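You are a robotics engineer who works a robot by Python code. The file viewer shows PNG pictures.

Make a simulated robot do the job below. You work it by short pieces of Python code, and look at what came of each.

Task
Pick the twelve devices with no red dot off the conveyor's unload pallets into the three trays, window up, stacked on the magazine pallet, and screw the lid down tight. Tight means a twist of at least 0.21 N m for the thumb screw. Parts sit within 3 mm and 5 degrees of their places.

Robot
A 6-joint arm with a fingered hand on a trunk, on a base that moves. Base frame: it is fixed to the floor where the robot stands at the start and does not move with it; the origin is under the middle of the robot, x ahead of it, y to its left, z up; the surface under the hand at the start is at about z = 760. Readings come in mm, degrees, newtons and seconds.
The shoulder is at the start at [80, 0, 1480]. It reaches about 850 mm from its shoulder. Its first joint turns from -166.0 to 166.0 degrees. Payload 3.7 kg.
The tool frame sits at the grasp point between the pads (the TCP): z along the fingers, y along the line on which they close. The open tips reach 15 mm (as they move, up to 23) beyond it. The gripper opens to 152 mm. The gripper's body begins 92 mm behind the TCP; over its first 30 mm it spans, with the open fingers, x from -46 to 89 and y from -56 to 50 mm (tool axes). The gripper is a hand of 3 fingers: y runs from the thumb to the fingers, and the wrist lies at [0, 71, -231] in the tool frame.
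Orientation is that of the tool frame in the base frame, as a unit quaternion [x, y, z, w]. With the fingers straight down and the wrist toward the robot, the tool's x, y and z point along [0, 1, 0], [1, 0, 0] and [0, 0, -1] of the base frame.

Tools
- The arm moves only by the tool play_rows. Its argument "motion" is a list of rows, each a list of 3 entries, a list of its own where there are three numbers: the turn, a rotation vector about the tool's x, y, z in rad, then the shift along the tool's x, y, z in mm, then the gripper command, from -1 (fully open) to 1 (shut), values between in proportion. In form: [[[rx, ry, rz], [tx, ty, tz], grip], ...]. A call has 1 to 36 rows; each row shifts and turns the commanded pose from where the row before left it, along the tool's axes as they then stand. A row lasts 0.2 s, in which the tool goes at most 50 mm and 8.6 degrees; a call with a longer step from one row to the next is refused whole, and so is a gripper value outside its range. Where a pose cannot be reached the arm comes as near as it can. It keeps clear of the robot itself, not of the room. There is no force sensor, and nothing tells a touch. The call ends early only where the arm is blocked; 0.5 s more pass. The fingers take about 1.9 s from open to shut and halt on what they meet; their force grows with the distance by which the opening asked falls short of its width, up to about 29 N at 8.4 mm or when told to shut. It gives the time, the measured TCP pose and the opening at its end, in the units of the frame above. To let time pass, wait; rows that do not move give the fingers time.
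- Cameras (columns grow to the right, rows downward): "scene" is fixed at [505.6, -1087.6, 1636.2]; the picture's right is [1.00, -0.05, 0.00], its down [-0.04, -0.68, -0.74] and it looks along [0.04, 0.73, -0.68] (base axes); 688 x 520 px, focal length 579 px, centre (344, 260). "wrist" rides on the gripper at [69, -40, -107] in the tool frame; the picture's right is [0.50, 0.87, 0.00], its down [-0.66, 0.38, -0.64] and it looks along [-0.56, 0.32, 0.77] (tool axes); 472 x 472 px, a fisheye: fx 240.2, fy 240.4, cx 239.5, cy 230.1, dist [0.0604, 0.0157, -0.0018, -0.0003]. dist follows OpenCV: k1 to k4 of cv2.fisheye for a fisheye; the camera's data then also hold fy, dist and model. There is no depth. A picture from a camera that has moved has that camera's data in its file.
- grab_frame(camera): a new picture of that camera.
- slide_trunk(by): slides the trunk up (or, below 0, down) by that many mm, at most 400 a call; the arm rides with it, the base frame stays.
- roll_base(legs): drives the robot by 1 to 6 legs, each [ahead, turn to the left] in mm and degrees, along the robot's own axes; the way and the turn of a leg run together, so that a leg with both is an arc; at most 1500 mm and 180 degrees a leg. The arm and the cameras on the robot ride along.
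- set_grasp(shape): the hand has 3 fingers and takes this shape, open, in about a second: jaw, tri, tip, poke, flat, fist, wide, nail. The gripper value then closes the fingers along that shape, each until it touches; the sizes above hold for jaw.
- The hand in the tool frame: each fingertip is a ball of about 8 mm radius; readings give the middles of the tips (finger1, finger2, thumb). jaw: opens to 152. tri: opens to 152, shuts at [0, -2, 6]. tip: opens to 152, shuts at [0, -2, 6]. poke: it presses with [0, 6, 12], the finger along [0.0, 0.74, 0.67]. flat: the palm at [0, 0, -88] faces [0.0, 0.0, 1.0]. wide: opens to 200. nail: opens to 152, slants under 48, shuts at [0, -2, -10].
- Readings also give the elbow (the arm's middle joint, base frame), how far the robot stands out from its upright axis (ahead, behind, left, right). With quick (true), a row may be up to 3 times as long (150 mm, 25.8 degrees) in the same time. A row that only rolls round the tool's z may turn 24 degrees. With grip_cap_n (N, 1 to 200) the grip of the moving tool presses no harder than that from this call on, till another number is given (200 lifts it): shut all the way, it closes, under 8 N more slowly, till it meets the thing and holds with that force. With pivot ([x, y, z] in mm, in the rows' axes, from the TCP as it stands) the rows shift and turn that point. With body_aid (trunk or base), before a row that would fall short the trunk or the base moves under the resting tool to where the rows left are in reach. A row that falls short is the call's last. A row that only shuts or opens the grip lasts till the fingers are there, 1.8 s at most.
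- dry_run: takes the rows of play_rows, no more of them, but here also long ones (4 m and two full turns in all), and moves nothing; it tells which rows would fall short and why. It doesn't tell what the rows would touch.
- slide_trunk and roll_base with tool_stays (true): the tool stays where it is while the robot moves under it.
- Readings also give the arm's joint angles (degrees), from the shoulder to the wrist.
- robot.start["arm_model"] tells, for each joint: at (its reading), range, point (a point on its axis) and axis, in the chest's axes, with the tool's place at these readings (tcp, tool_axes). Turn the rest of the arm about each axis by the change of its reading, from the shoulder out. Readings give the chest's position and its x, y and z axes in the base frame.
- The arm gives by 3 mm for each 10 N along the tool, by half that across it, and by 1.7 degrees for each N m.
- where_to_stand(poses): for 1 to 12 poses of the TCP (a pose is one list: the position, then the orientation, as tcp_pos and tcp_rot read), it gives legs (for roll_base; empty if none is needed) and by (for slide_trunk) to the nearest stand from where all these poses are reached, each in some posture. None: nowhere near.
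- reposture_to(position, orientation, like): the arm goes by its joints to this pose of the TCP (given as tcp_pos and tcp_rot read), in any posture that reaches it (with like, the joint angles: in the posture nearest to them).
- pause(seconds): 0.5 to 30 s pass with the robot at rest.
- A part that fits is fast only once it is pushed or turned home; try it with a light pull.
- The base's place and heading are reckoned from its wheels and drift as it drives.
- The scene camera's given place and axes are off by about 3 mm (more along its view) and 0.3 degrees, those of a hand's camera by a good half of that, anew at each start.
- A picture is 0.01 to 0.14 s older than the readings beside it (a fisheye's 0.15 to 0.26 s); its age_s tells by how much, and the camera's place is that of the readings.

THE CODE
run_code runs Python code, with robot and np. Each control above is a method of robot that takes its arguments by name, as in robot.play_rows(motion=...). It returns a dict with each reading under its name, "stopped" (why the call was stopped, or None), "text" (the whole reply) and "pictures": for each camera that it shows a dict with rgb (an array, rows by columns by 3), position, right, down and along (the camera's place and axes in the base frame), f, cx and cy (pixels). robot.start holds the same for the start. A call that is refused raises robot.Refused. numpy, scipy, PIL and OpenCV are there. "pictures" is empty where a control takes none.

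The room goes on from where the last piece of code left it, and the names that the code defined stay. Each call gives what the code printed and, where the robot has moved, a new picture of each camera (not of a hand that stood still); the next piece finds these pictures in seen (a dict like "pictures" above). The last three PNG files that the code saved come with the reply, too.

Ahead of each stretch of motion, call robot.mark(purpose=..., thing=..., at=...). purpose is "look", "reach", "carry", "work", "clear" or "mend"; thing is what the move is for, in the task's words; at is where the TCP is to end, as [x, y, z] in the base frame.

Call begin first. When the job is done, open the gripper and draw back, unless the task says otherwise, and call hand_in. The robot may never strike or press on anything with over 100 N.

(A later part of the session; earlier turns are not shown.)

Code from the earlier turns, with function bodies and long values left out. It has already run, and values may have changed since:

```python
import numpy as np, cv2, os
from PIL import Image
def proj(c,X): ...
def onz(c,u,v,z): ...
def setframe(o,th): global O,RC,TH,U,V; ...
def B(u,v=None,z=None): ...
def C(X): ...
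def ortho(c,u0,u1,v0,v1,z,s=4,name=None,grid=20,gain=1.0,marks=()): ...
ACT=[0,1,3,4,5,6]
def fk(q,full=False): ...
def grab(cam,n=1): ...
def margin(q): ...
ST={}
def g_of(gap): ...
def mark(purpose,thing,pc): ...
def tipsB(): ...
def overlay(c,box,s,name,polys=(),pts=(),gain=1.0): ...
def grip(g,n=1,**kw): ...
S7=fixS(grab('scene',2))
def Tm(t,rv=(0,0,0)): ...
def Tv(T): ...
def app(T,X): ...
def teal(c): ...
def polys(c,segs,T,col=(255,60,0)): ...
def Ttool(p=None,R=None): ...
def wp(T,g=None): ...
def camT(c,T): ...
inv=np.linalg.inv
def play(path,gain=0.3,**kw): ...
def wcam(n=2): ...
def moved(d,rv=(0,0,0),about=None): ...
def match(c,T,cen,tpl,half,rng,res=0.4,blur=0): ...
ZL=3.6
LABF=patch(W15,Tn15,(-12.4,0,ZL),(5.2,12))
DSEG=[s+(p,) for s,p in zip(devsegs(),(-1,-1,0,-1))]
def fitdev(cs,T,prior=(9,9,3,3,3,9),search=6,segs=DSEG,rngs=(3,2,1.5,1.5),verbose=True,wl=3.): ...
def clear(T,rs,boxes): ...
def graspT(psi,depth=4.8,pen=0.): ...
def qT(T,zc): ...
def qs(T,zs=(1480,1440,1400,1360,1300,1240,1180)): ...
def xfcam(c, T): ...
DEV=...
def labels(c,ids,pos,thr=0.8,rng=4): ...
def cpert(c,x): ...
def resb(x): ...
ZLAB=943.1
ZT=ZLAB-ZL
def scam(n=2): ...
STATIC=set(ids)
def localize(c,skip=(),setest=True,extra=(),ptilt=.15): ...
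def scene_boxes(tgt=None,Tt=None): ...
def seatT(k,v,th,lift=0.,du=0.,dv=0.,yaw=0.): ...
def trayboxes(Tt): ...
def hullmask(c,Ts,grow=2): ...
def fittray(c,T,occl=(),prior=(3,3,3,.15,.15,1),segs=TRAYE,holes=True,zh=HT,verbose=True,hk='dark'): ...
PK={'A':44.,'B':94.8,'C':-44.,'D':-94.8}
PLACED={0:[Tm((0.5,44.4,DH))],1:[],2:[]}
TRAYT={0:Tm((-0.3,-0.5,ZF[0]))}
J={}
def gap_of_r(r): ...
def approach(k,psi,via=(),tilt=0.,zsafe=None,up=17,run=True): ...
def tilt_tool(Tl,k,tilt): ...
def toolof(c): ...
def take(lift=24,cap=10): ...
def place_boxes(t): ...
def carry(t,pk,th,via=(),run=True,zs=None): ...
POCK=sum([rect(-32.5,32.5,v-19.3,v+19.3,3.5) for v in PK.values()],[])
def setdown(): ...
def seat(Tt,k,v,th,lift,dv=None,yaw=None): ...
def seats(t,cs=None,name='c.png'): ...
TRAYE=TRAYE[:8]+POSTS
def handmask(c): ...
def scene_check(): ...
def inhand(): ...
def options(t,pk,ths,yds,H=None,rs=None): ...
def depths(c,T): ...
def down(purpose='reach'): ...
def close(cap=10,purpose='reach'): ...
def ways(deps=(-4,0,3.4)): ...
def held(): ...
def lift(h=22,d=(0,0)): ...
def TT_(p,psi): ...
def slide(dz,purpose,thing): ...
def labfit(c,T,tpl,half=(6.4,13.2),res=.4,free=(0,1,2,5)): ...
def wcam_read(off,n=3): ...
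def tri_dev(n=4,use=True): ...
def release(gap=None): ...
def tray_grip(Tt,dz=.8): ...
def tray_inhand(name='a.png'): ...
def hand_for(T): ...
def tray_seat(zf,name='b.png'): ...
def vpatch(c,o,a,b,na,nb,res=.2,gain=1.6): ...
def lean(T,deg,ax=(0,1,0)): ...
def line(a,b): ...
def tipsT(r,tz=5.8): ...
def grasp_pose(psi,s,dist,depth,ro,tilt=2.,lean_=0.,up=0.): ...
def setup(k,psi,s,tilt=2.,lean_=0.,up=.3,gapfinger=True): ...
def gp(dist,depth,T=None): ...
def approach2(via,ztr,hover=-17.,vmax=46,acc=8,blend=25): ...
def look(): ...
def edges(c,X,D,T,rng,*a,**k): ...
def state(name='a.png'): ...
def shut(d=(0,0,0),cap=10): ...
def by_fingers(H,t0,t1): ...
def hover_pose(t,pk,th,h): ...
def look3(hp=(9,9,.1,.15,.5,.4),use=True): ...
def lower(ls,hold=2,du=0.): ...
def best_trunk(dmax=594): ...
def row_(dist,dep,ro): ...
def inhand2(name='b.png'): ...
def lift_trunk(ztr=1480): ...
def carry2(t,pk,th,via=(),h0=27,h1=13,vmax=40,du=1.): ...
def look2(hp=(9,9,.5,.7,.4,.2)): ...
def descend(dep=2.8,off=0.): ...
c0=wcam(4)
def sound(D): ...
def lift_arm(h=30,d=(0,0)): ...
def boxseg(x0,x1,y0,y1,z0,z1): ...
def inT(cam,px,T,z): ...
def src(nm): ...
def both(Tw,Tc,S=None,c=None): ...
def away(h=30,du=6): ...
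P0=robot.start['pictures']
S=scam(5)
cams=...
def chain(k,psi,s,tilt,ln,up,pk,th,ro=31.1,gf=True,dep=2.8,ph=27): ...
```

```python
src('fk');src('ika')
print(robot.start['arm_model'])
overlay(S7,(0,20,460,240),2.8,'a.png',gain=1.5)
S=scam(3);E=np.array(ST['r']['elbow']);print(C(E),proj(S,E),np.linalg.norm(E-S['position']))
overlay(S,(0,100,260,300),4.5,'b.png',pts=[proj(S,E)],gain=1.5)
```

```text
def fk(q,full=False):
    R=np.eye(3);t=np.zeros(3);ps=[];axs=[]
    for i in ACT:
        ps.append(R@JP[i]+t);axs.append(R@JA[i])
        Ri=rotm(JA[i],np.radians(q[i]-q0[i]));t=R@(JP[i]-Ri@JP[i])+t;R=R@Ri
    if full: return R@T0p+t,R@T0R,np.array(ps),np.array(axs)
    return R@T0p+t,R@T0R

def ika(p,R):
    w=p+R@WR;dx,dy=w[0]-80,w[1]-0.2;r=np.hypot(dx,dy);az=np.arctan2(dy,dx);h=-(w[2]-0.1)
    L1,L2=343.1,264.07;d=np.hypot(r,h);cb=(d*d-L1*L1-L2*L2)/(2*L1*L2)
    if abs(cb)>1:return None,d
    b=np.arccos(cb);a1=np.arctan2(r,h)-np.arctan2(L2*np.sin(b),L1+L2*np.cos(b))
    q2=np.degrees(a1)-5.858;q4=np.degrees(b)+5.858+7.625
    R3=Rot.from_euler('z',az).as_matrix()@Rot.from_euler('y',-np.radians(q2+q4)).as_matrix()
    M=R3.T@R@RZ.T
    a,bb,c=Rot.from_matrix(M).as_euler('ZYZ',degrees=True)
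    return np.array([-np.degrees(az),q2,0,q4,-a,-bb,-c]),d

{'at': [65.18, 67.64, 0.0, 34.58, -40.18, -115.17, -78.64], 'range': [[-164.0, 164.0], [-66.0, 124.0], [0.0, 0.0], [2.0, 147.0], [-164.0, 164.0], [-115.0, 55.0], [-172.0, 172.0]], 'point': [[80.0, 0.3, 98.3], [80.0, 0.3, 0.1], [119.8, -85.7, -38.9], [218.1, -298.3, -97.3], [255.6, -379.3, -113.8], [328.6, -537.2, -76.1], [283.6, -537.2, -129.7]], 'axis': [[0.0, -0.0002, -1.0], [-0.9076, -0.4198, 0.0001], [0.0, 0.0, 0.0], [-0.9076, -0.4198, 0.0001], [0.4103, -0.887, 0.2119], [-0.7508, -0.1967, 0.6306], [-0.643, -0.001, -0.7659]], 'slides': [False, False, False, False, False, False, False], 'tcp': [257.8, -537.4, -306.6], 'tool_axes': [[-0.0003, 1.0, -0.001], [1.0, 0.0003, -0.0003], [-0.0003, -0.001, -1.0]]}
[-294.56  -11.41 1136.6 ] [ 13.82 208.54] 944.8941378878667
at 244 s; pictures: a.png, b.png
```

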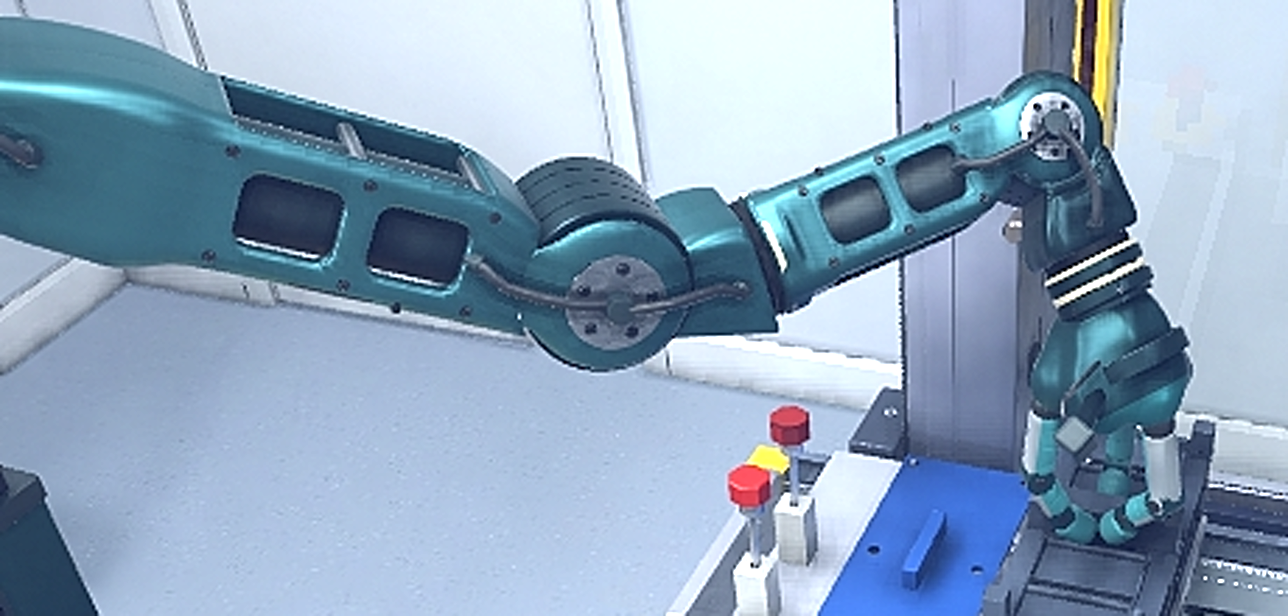

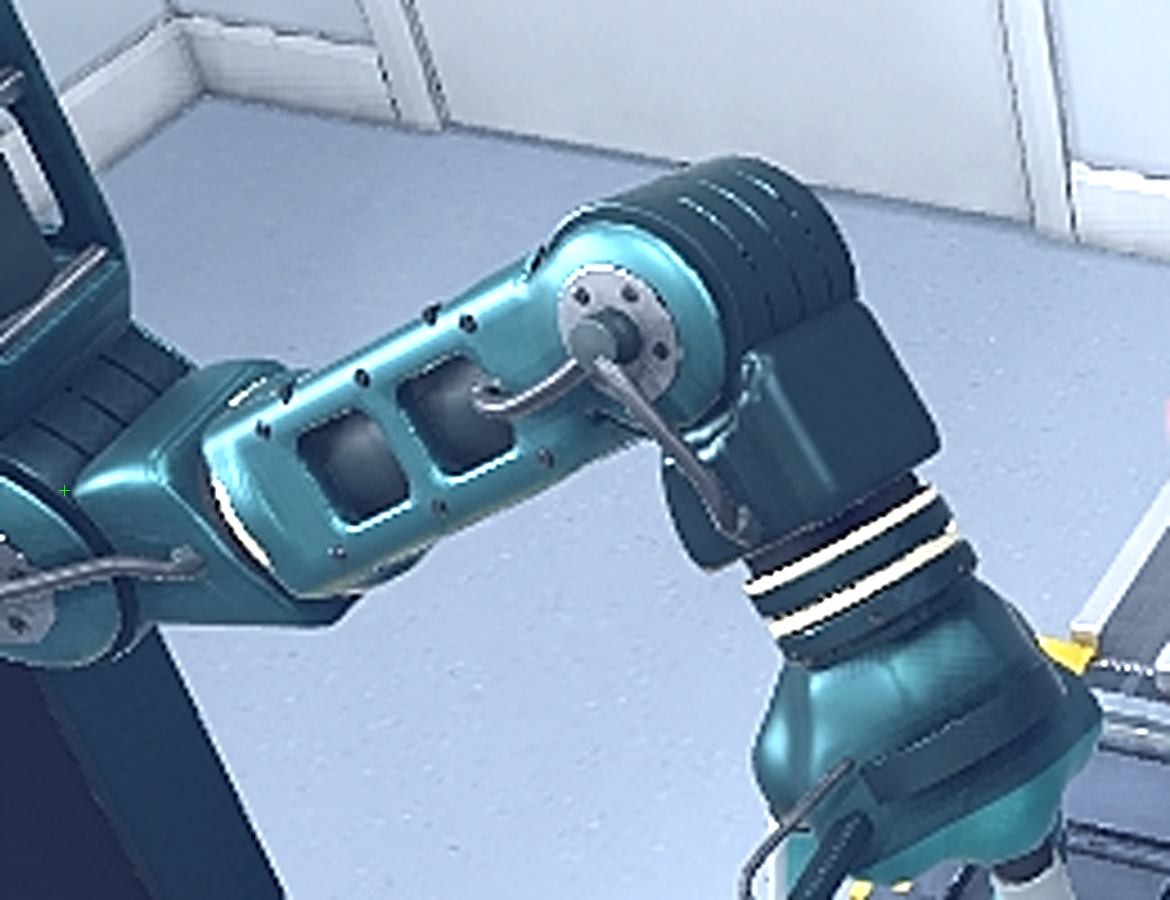

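```python
def elbow(T,zc):
    q,d=qT(T,zc);_,_,ps,_=fk(q,True);cp=ST['cp'].copy();cp[2]=zc;return C(cp+ST['cR']@ps[2]),d
setup((3,2),174,-1,2,-3,-2.5);J['ro']=31.1
Tk=Tm((*DEV[(3,2)],ZT));print(elbow(gp(24.4,3,Tk),1200),elbow(gp(25.7,-17,Tk),1200))
mark('clear','tray',C(ST['p']));grip(g_of(47),2)
Tsc=tray_seat(988.5)
c=wcam(4);T=fittray(c,Ttool()@J['HT'],prior=(4,4,3,.3,.3,1.5));print(Tv(T))
overlay(c,(0,0,472,372),2.6,'a.png',polys(c,TRAYE,T)+polys(c,POCK,T,(0,255,0)),gain=1.3)
```

```text
(array([  41.68,   20.3 , 1134.4 ]), np.float64(599.4482651498263)) (array([  43.33,   19.72, 1143.18]), np.float64(598.6131310825168))
t 245.1  tcp [  -0.01   -7.86 1010.2 ] est [   2.15  -10.6  1008.04] psi 151.3 tilt [-1.07  4.06] gap 48.0 r [32.7 32.7 32.6] tz [5.9 6.1 6.2] chest 1478.5
scene, z fixed [  1.21   0.13 988.5    0.    -0.     0.05]
holes [array([ -37.58,    0.17, 1010.5 ]), array([  43.14,   -3.56, 1010.5 ])]
  tray n 157 med 0.22 {0: 0.0, 1: -0.1, 2: -0.1, 3: 0.2, 4: -0.1, 5: 0.1, 6: 0.5, 7: -0.4, 8: 0.3, 9: -0.5, 10: -0.8, 11: 0.3} holes [array([-0.9, -0. ]), array([ 0.1, -0. ])] -> [  1.76  -0.34 985.5   -0.36   0.28   0.23]
[  1.76  -0.34 985.5   -0.36   0.28   0.23]
at 245 s; pictures: scene, wrist, b.png, a.png
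```

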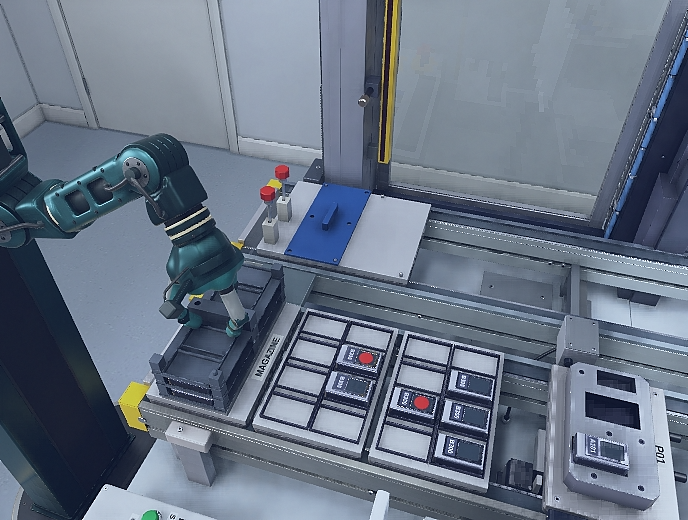

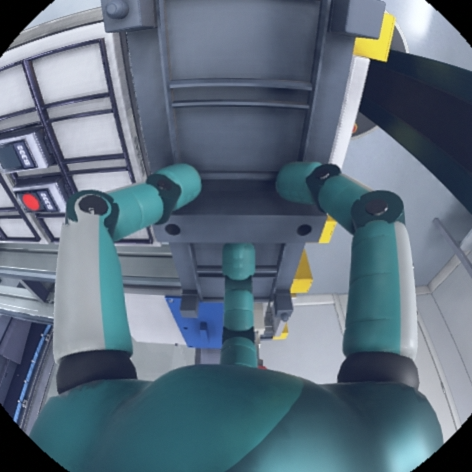

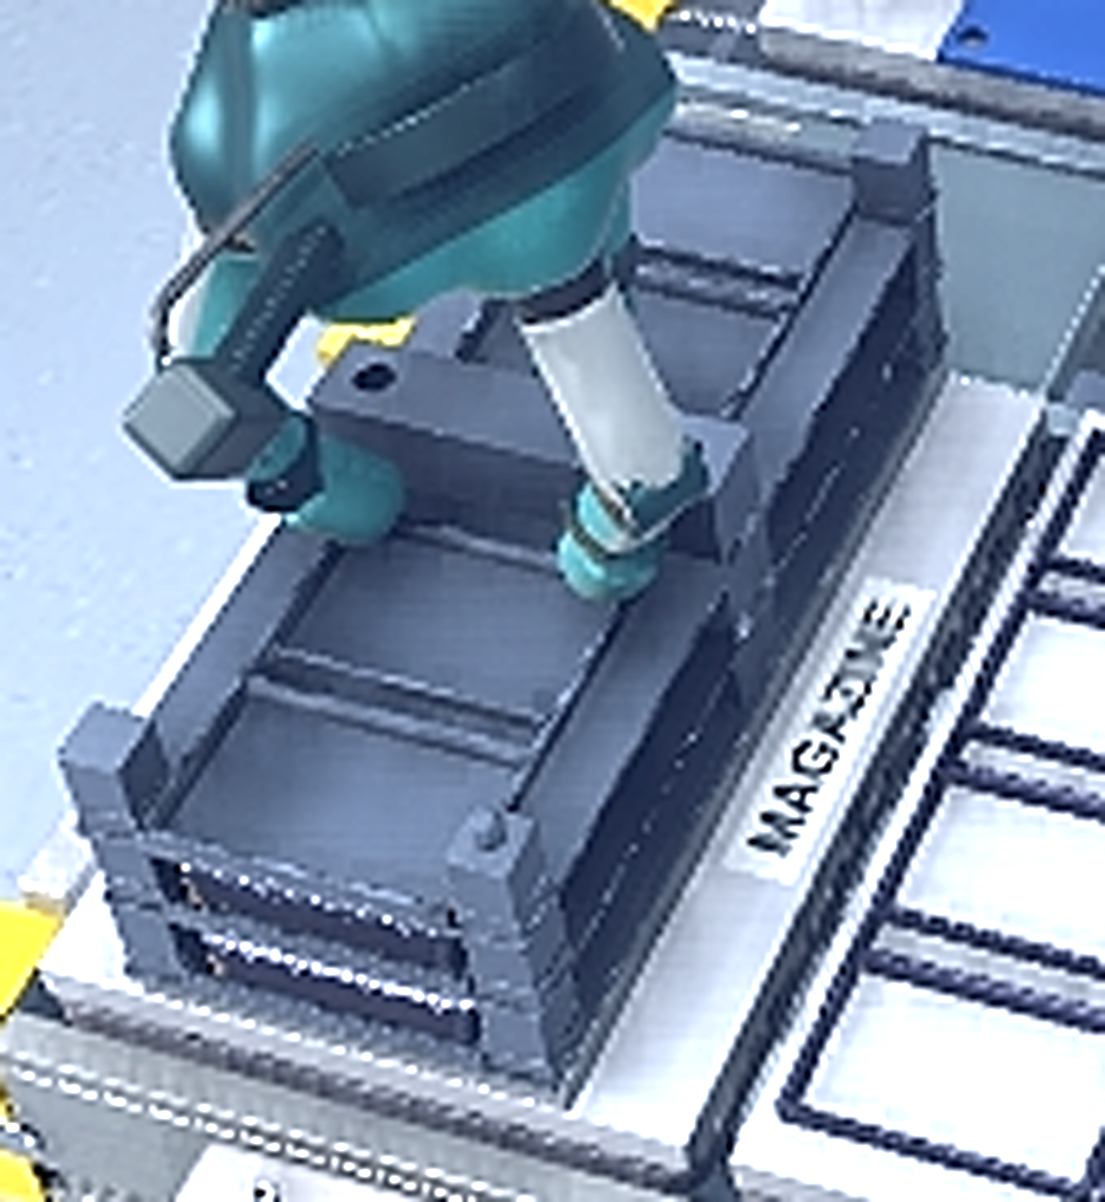

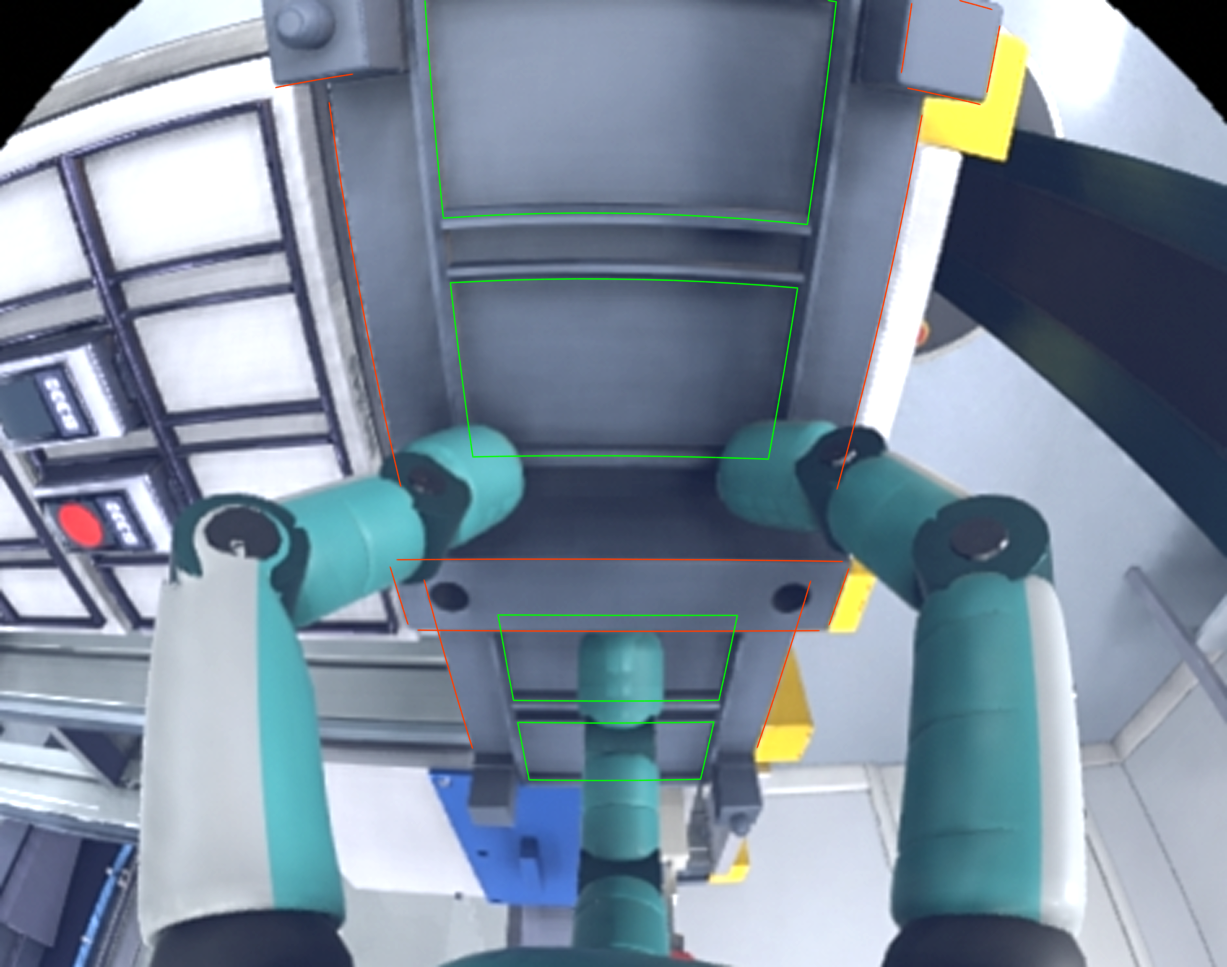

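```python
ST['p']=ST['pm']-RC@[.2,2.4,-1.8]
TRAYT[2]=Tm((.9,1.0,988.5))
via=[wp(moved(np.array([0,0,14.]))),wp(moved(np.array([14,2,38.]),(-2,0,2)))]
approach2(via,1200)
print('elbow',C(np.array(ST['r']['elbow'])),ST['r']['joint angles'])
```

```text
margins [18, 16, 16, 15, 13, 11, 9, 7, 6, 5, 4, 3, 3, 3, 3]
t 248.6  tcp [ 385.46   29.22 1235.6 ] est [ 384.84   26.67 1240.87] psi 174.0 tilt [ 2.94 -2.01] gap 46.7 r [32.7 32.7 32.6] tz [5.9 6.1 6.2] chest 1479.4
  err [ 0.62  2.55 -5.27]
t 252.2  tcp [385.87  29.26 956.6 ] est [385.87  29.26 956.6 ] psi 174.0 tilt [ 3.03 -2.08] gap 46.7 r [32.7 32.7 32.6] tz [5.9 6.1 6.2] chest 1203.5
t 252.7  tcp [386.09  29.23 956.2 ] est [385.87  29.26 956.6 ] psi 174.0 tilt [ 3.03 -2.08] gap 46.7 r [32.7 32.7 32.6] tz [5.9 6.1 6.2] chest 1203.5
  loc [(1, 2), (3, 0), (3, 1), (3, 2)] corr [ 0.15 -4.79  1.82  0.41  0.13 -0.42] sd [0.26 0.55 0.3 ] res 0.46 | tool [386.27  25.43 958.96] reading-tool [-0.19  3.8  -2.76]
  n 43 med 0.50 {0: 0.2, 1: -0.2, 2: 0.7, 3: -0.3} labels 2
  device [373.16  26.55 939.5   -0.     0.    -1.54] map [372.84  27.  ] tips [[-4.7, -28.2, 13.4], [-1.0, 28.3, 11.8], [45.8, -4.2, 15.0]]
  neighbour [373.12 -27.03 939.5   -0.     0.01   0.14] [372.93 -27.08]
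elbow [  41.67   22.64 1146.4 ] [-7.5, 74.6, 0.0, 31.1, -10.2, -63.6, -168.2]
at 253 s; pictures: scene, wrist, a.png
```

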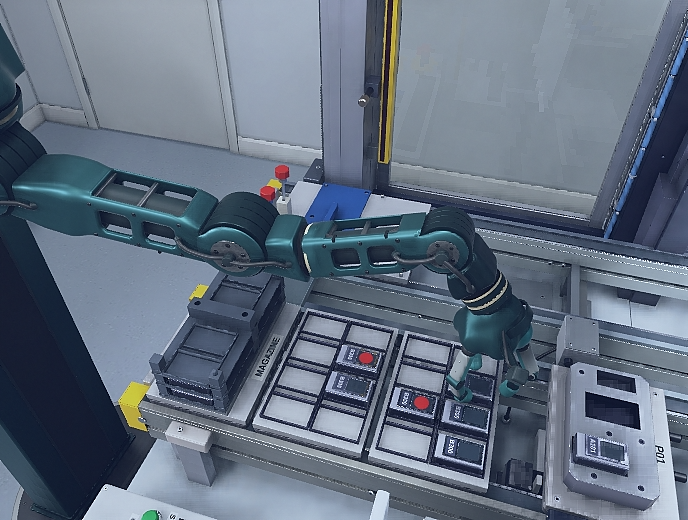

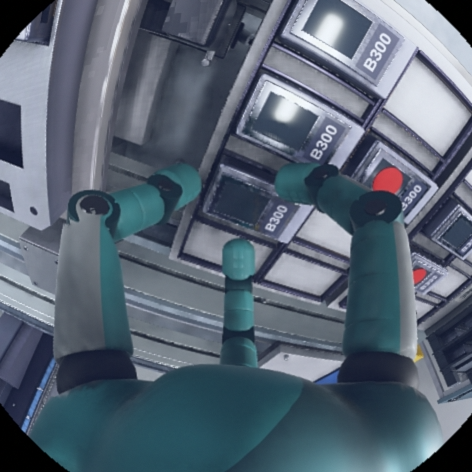

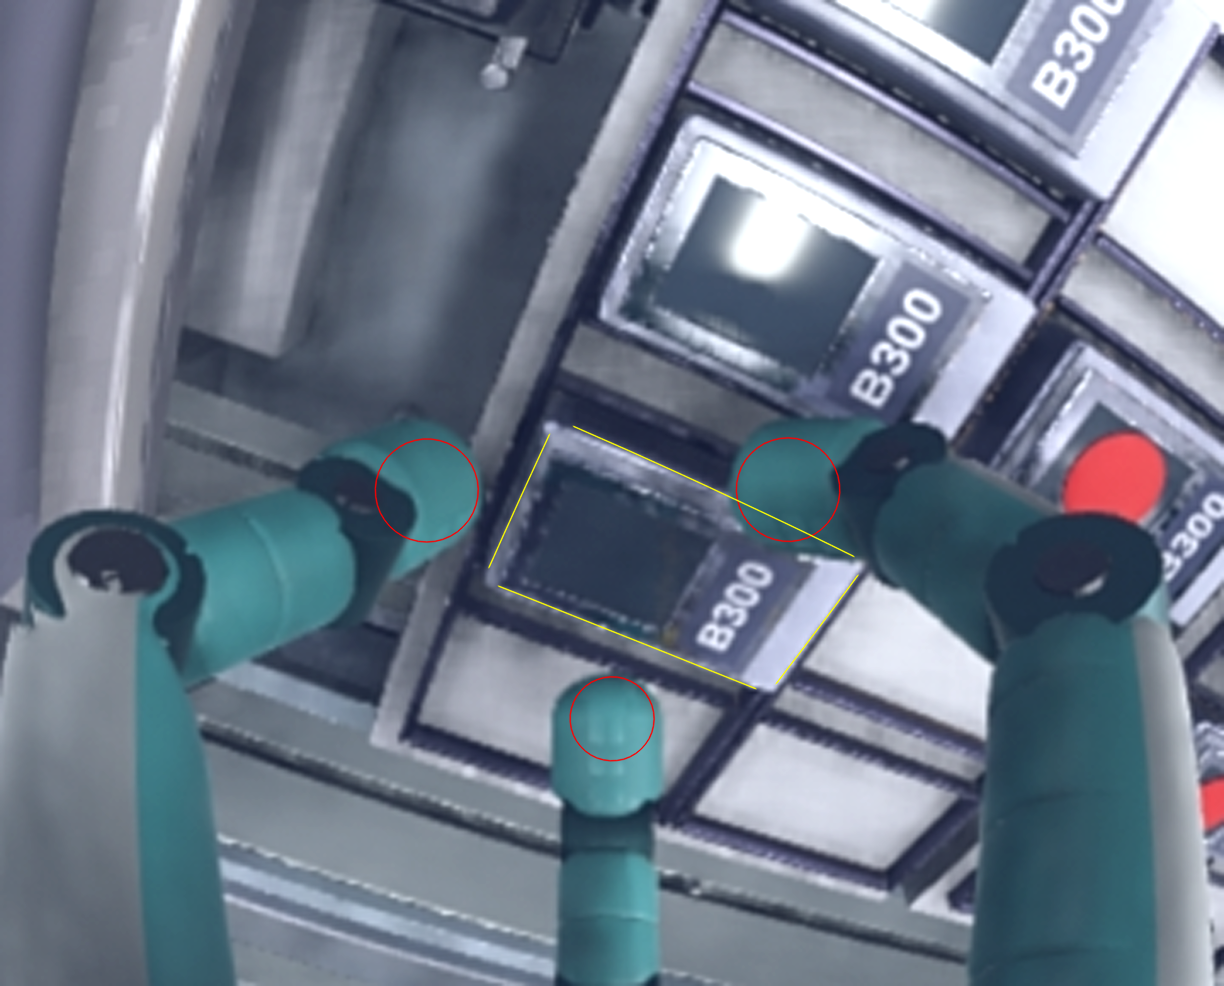

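```python
c=J['c'];k=J['k']
T=fitdev([c],Tm((*DEV[k],ZT)),prior=(9,9,.05,.05,.05,.5));print(Tv(T))
def tipedge(c):
    m=teal(c);out=[]
    sub=m[160:215,170:235];cols=np.where(sub.any(0))[0];out.append(170+cols.max())
    sub=m[160:215,245:300];cols=np.where(sub.any(0))[0];out.append(245+cols.min())
    sub=m[228:270,228:250];rows=np.where(sub.any(1))[0];out.append(228+rows.min())
    return out
for nm in ('c0','cb','W14','W18','cc'):print(nm,tipedge(globals()[nm]))
print('now',tipedge(c))
a=overlay(c,(150,140,330,300),4,None,polys(c,DSEG,T,(255,255,0)),gain=1.5);b=overlay(c0,(150,140,330,300),4,None,gain=1.5);Image.fromarray(np.hstack([a,b])).save('a.png')
ortho(c,320,430,-60,70,ZT,s=8,name='b.png',grid=10,gain=1.4)
S=scam(4)
for kk in [(3,0),(3,1),(1,1)]:
    Tw=Tm((*DEV[kk],ZT));print(kk,match(S,Tw,(-12.4,0,ZL),LABF,(5.2,12),5,blur=0.8)[1:])
```

```text
n 43 med 0.50 {0: 0.1, 1: -0.3, 2: 0.7, 3: -0.2} labels 2
[373.17  26.56 939.5   -0.     0.    -1.26]
c0 [np.int64(203), np.int64(274), np.int64(236)]
cb [np.int64(209), np.int64(260), np.int64(233)]
W14 [np.int64(193), np.int64(283), np.int64(242)]
W18 [np.int64(205), np.int64(271), np.int64(234)]
cc [np.int64(203), np.int64(274), np.int64(236)]
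now [np.int64(204), np.int64(272), np.int64(228)]
(3, 0) (np.float32(0.84173596), array([ 0.01, -0.  ,  0.  ]))
(3, 1) (np.float32(0.8290141), array([ 0.07, -0.26,  0.  ]))
(1, 1) (np.float32(0.91532725), array([-0.07, -0.18,  0.  ]))
at 253 s; pictures: a.png, b.png
```

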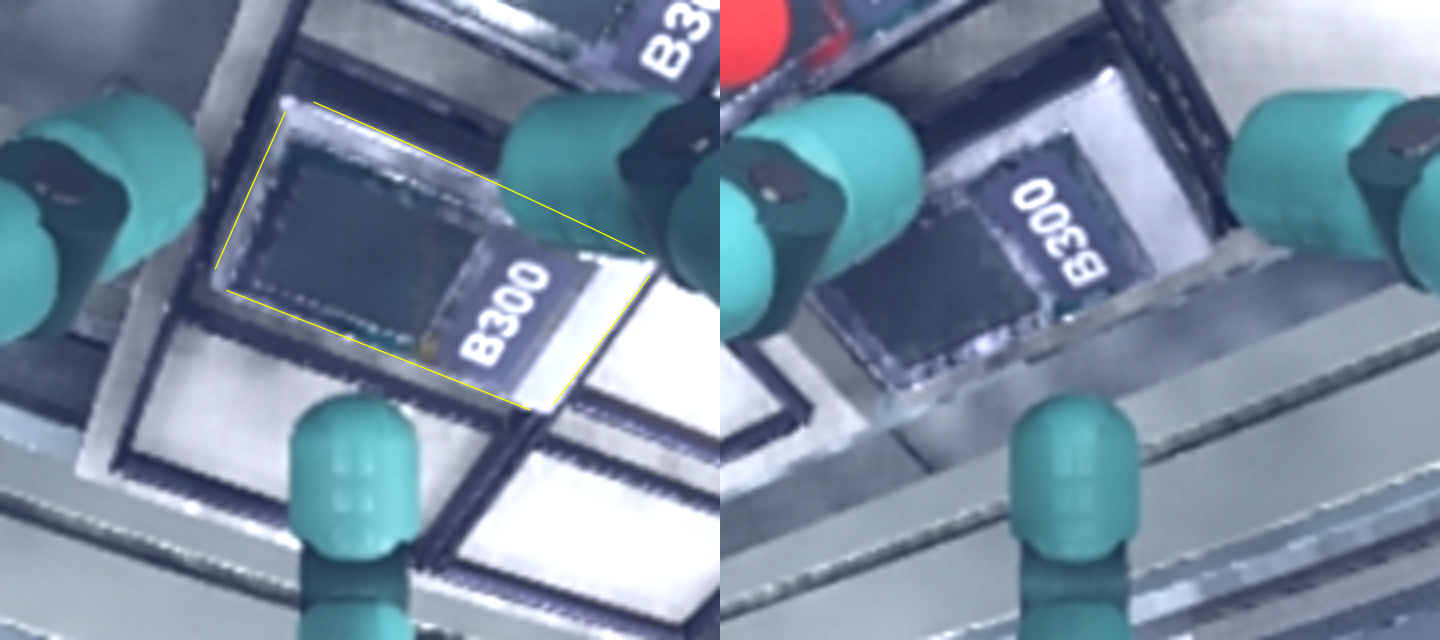

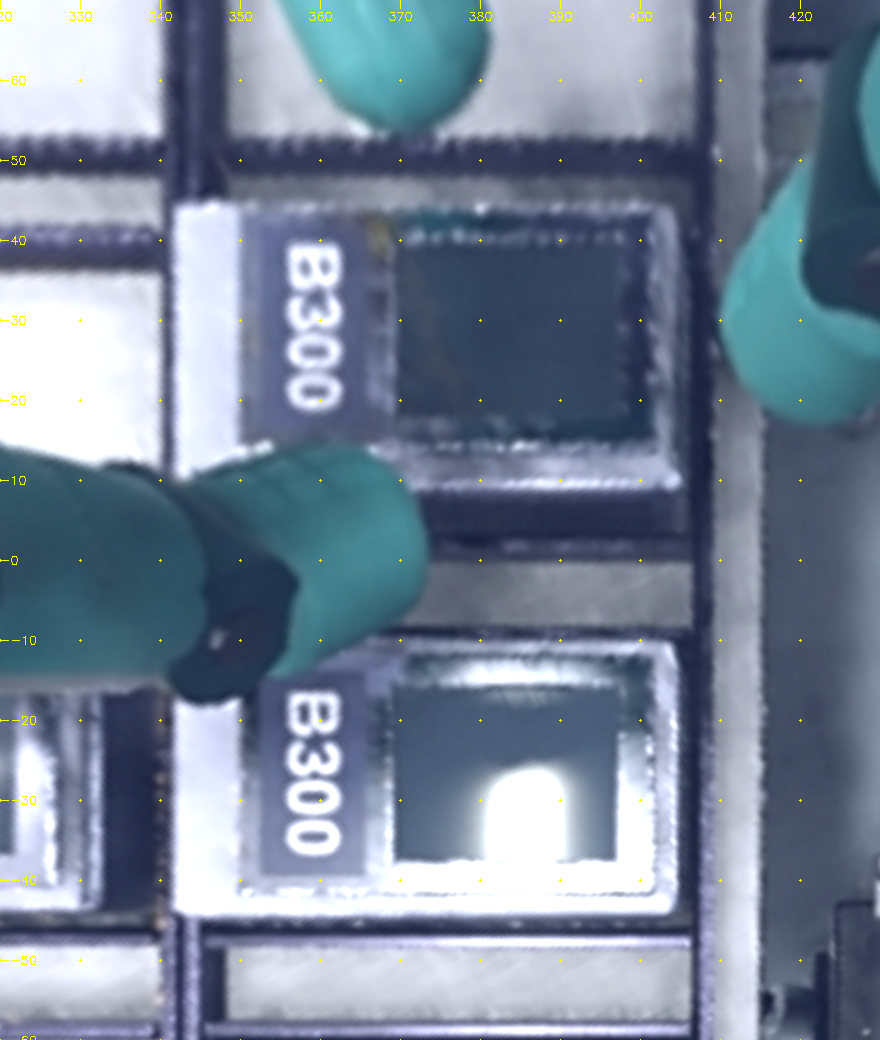

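```python
ST['R']=ST['Rm'].copy()
c=localize(wcam(4),ptilt=.08)
T=fitdev([c],Tm((*DEV[k],ZT)),prior=(9,9,.05,.05,.05,.3));print(Tv(T))
J['T']=J['Td']=Tm((T[0,3],(T[1,3]+27)/2,ZT),(0,0,-.4))
D=descend(2.8,0);print(ST['r']['joint angles'],C(np.array(ST['r']['elbow'])))
```

```text
loc [(1, 2), (2, 1), (3, 0), (3, 1), (3, 2)] corr [-0.12 -0.22 -0.16  0.11  0.11 -0.46] sd [0.23 0.31 0.27] res 0.86 | tool [386.48  25.62 958.99] reading-tool [-0.39  3.61 -2.79]
  n 41 med 0.37 {0: -0.0, 1: -0.4, 2: 0.9, 3: -0.3} labels 2
[373.38  26.73 939.5   -0.     0.01  -1.04]
margins [4, 4, 4, 4, 4]
t 253.9  tcp [383.9   30.57 943.  ] est [385.37  26.38 942.57] psi 174.4 tilt [ 3.2  -2.05] gap 46.6 r [31.2 31.3 32.6] tz [5.7 6.3 6.2] chest 1203.5
  err [-1.47  4.18  0.43]
  loc [(1, 2), (2, 1), (3, 0)] corr [-0.61  0.71  2.85 -0.11 -0.07  0.21] sd [0.29 0.53 0.41] res 0.29 | tool [384.65  26.79 945.25] reading-tool [-0.75  3.77 -2.25]
  n 36 med 0.57 {0: -0.6, 1: -0.4, 2: -0.9, 3: -0.1} labels 2
  hand off [-0.73  0.41  2.68] device moved [ 0.26  1.22  0.01  0.    0.   -0.82] 
  tips [[-5.8, -27.3, 0.1], [-2.3, 26.8, -2.3], [43.7, -4.4, 1.4]]
  neighbour moved [ 0.42 -0.25] yaw 0.1
[-7.6, 72.4, 0.0, 32.9, -9.9, -63.1, -168.6] [  40.6   21.5 1132.5]
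at 254 s; pictures: scene, wrist, a.png
```

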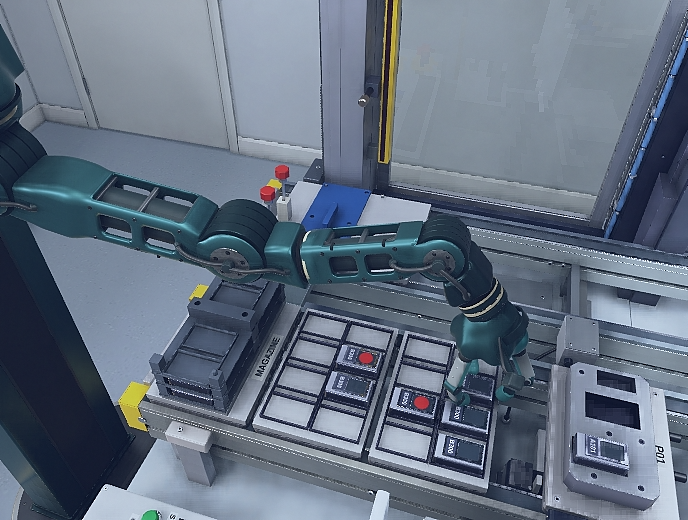

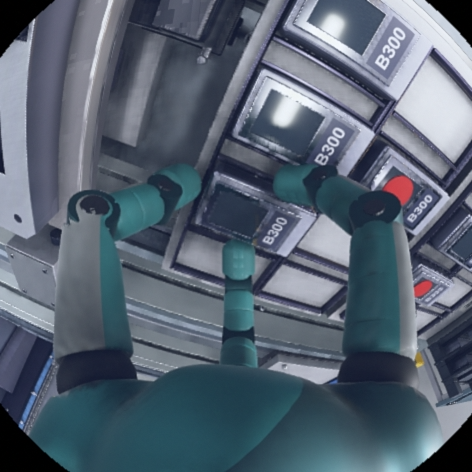

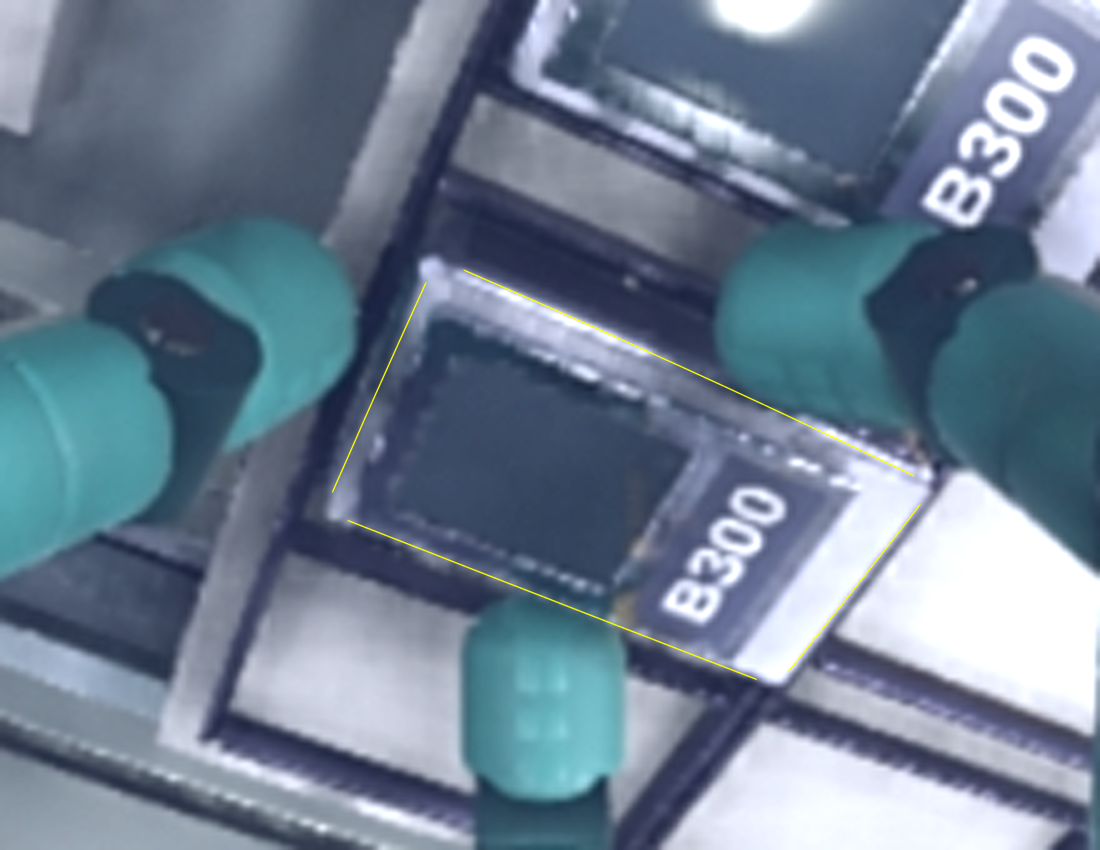

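```python
T1=moved(np.array([.5,.3,-2.5]));path=[(B(T1[:3,3]),ST['R'],ST['g'])]*3
mark('reach','device',T1[:3,3]);play(path,gain=0);D=state()
```

```text
t 255.0  tcp [384.41  30.64 942.6 ] est [385.87  26.68 940.07] psi 174.3 tilt [ 3.13 -2.14] gap 46.3 r [31.1 29.6 32.6] tz [6.4 6.  6.2] chest 1203.9
  err [-1.47  3.96  2.53]
  loc [(2, 1), (3, 0)] corr [-0.44 -0.1   4.47 -0.02  0.04 -0.11] sd [0.39 0.64 0.58] res 0.01 | tool [385.49  26.6  944.54] reading-tool [-1.09  4.04 -1.94]
  n 33 med 0.54 {0: -0.5, 1: 0.0, 2: -1.0, 3: 0.0} labels 2
  hand off [-0.38 -0.09  4.47] device moved [ 0.56  0.9   0.01  0.01  0.01 -1.2 ] 
  tips [[-6.4, -26.1, -1.5], [-0.6, 25.8, -2.5], [44.3, -4.2, 0.7]]
  neighbour moved [ 0.7  -0.53] yaw -0.1
at 255 s; pictures: scene, wrist, a.png
```

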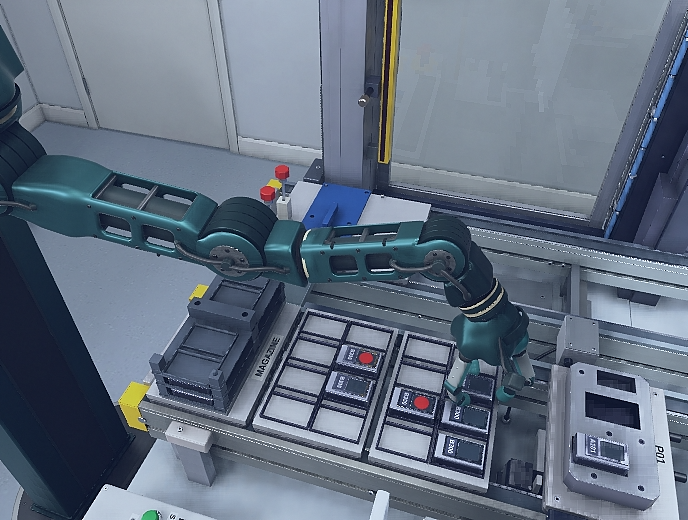

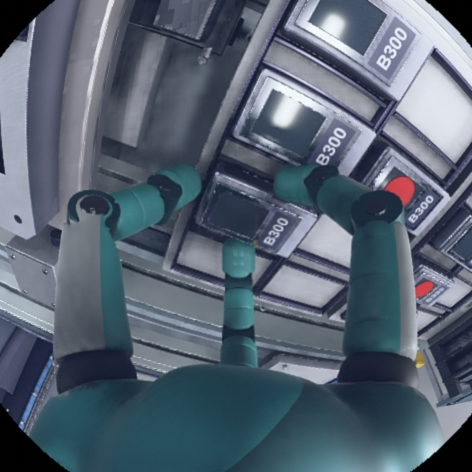

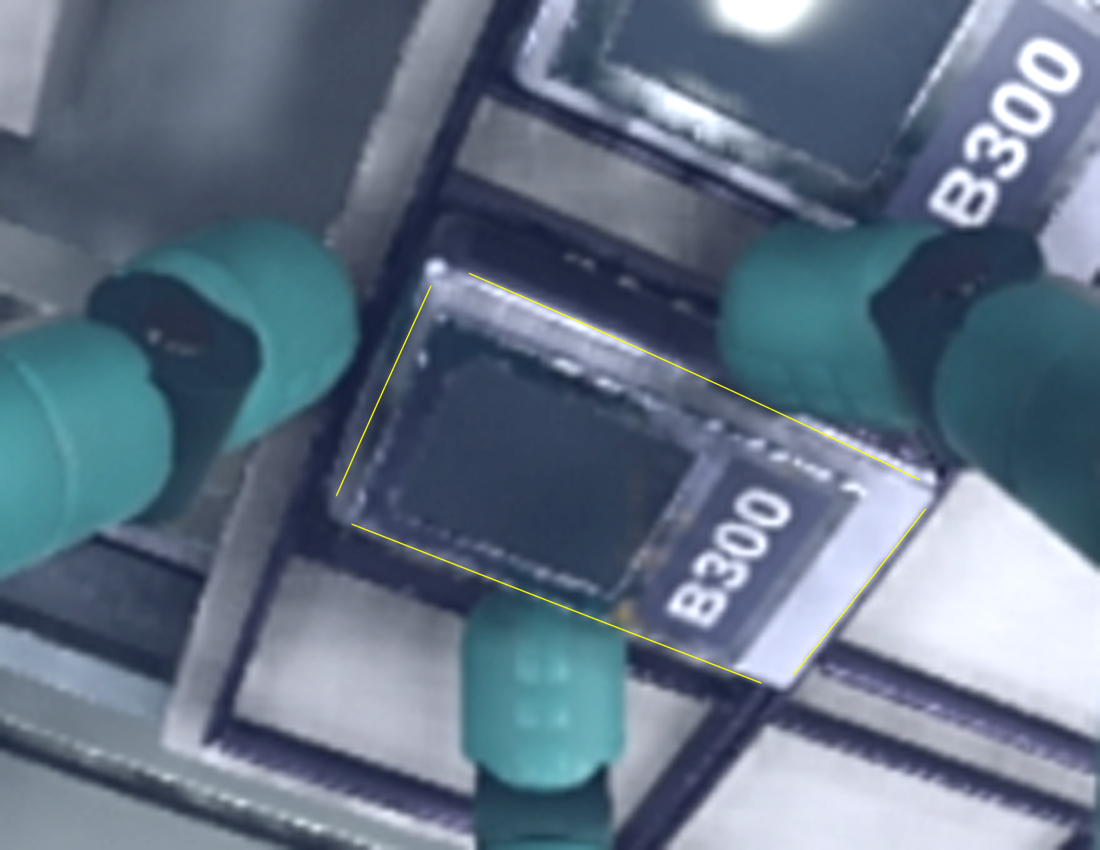

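```python
a=C(tipsB()[1])
T1=moved(np.array([0,0,1.6]),(1.6,0,0),a);path=[(B(T1[:3,3]),RC@T1[:3,:3],ST['g'])]*3
mark('reach','device',T1[:3,3]);play(path,gain=0);D=state()
```

```text
t 255.7  tcp [384.47  30.45 943.5 ] est [385.87  26.48 940.91] psi 174.2 tilt [ 3.21 -0.91] gap 47.4 r [31.1 32.4 32.6] tz [6.4 6.6 6.2] chest 1203.9
  err [-1.4   3.97  2.59]
  loc [(3, 0)] corr [-2.59 -1.34  1.05 -0.02  0.04 -0.  ] sd [1.23 0.98 2.44] res 0.00 | tool [383.22  25.1  941.95] reading-tool [1.25 5.35 1.55]
  n 40 med 0.44 {0: -0.2, 1: -1.0, 2: -0.1, 3: 0.3} labels 2
  hand off [-2.65 -1.38  1.04] device moved [ 0.03 -2.58  0.01  0.01  0.   -0.2 ] 
  tips [[-8.6, -23.9, -4.7], [-2.9, 30.5, -5.0], [42.5, -2.8, -2.1]]
  neighbour moved [ 0.03 -1.81] yaw 0.8
at 256 s; pictures: scene, wrist, a.png
```

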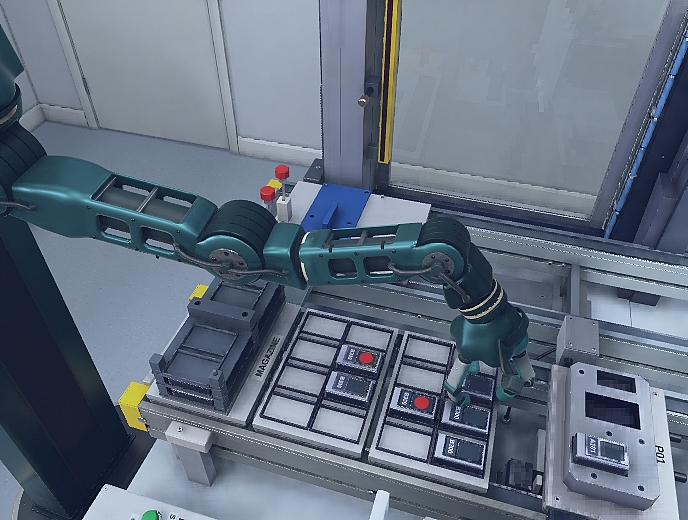

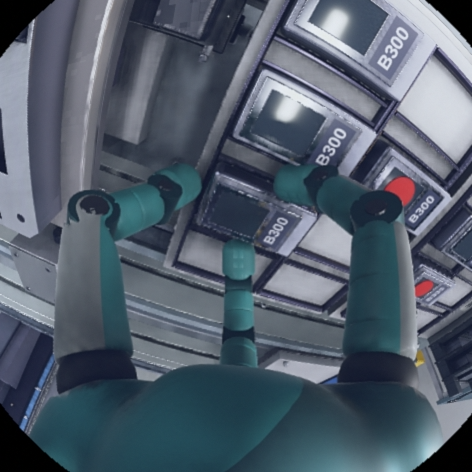

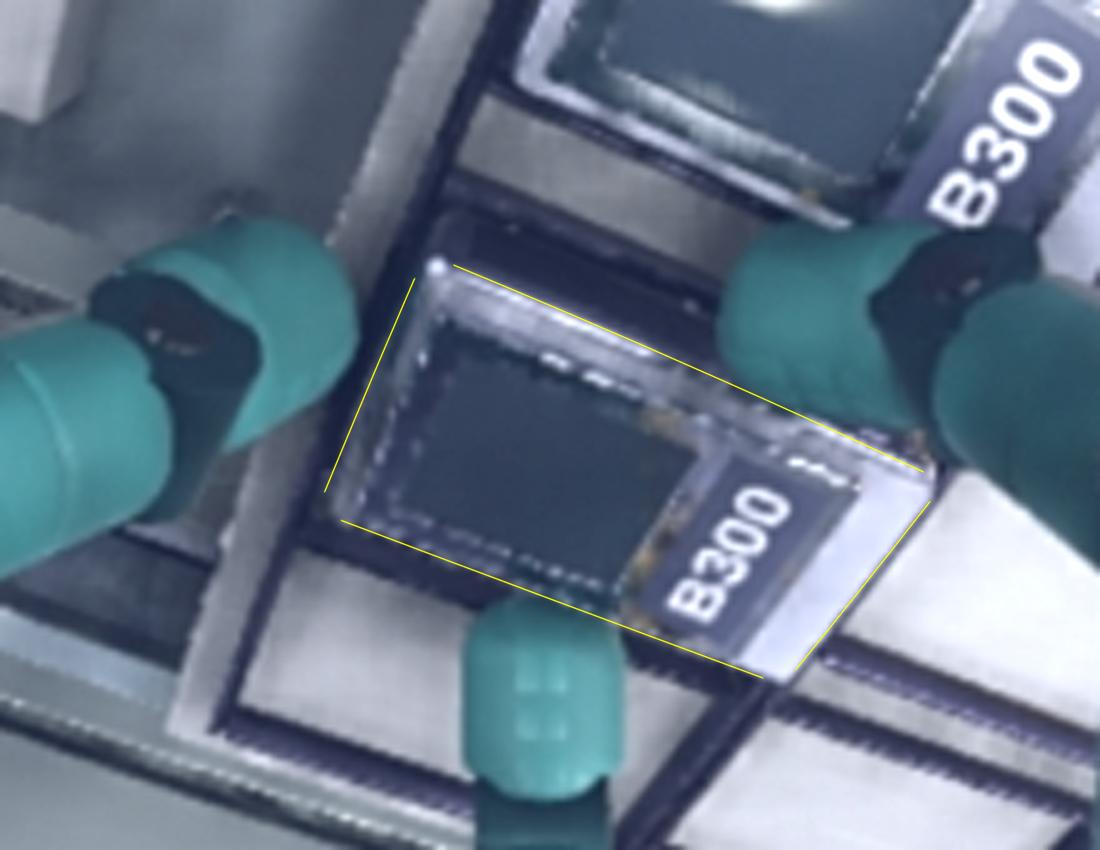

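```python
OFF=np.array([-.9,3.9,-2.3])
def state2(name='a.png',off=None):
    """camera placed by the robot's own reading; the device fitted flat"""
    off=OFF if off is None else off
    k=J['k'];nb=(k[0],k[1]+J['s']);Th=Ttool(ST['pm']-RC@off,ST['Rm']);c=camT(grab('wrist',4),Th)
    ids=[q for q in STATIC if q not in (k,nb)];obs=labels(c,ids,DEV,thr=.7,rng=6)
    print('  labels',{q:np.round(C(onz(c,*px,ZLAB))[:2]+[12.4,0]-DEV[q],1).tolist() for q,(px,s_) in obs.items()})
    Tb=fitdev([c],J['Td'],prior=(9,9,.05,.05,.05,.4));J['cb']=c;J['Td']=Tb;J['H']=inv(Th)@Tb
    D=app(inv(Tb)@Th,np.array(ST['r']['fingertips']));print('  hand off',Th[:3,3]-C(ST['p']),'device moved',Tv(inv(J['T'])@Tb),'\n  tips',D.round(1).tolist())
    if nb in STATIC:
        Tn=fitdev([c],Tm((*DEV[nb],ZT)),prior=(9,9,.05,.05,.05,1),verbose=False);print('  neighbour moved',Tv(Tn)[:2]-DEV[nb],'yaw %.1f'%Tv(Tn)[5]);J['nbT']=Tn
    overlay(c,(130,120,350,290),5,name,polys(c,DSEG,Tb,(255,255,0)),gain=1.3);return D
J['Td']=Tm((373.6,27.8,ZT),(0,0,-.8));D=state2('b.png')
ds=[(0,-.7,3.9),(0,-1.6,3.8),(0,-1.6,3.6),(0,.2,3.),(0,.6,2.),(0,.6,1.6),(0,.6,1.6)]
path=[(ST['p']+RC@np.array(d),ST['R'],ST['g']) for d in ds]
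mark('reach','device',C(path[-1][0]));play(path,gain=0);D=state2()
```

```text
labels {(1, 2): [-0.3, -1.3], (2, 1): [0.1, -1.0], (3, 0): [0.8, -0.4]}
  n 34 med 0.69 {0: -0.6, 1: -0.4, 2: -0.9, 3: -0.3} labels 2
  hand off [-0.5   0.07  4.89] device moved [ 0.25  1.19  0.    0.    0.   -0.47] 
  tips [[-6.3, -26.4, -0.8], [-1.2, 28.0, -1.5], [44.5, -4.7, 2.0]]
  neighbour moved [ 0.91 -0.59] yaw 0.3
t 257.3  tcp [383.65  30.37 943.3 ] est [385.87  27.08 942.51] psi 174.0 tilt [ 3.19 -0.75] gap 46.7 r [32.2 32.4 32.6] tz [5.6 6.6 6.2] chest 1203.9
  err [-2.22  3.28  0.79]
  labels {(1, 2): [-0.3, -1.6], (2, 1): [-0.6, -1.3], (3, 0): [-0.4, -0.7]}
  n 39 med 0.47 {0: -0.4, 1: -0.3, 2: 0.4, 3: -0.1} labels 2
  hand off [-1.32 -0.62  3.09] device moved [-0.55  0.11  0.01  0.01  0.01 -0.67] 
  tips [[-6.2, -26.9, -0.2], [-1.3, 29.1, -1.6], [44.5, -3.6, 1.8]]
  neighbour moved [-0.12 -1.16] yaw 0.2
at 257 s; pictures: scene, wrist, b.png, a.png
```

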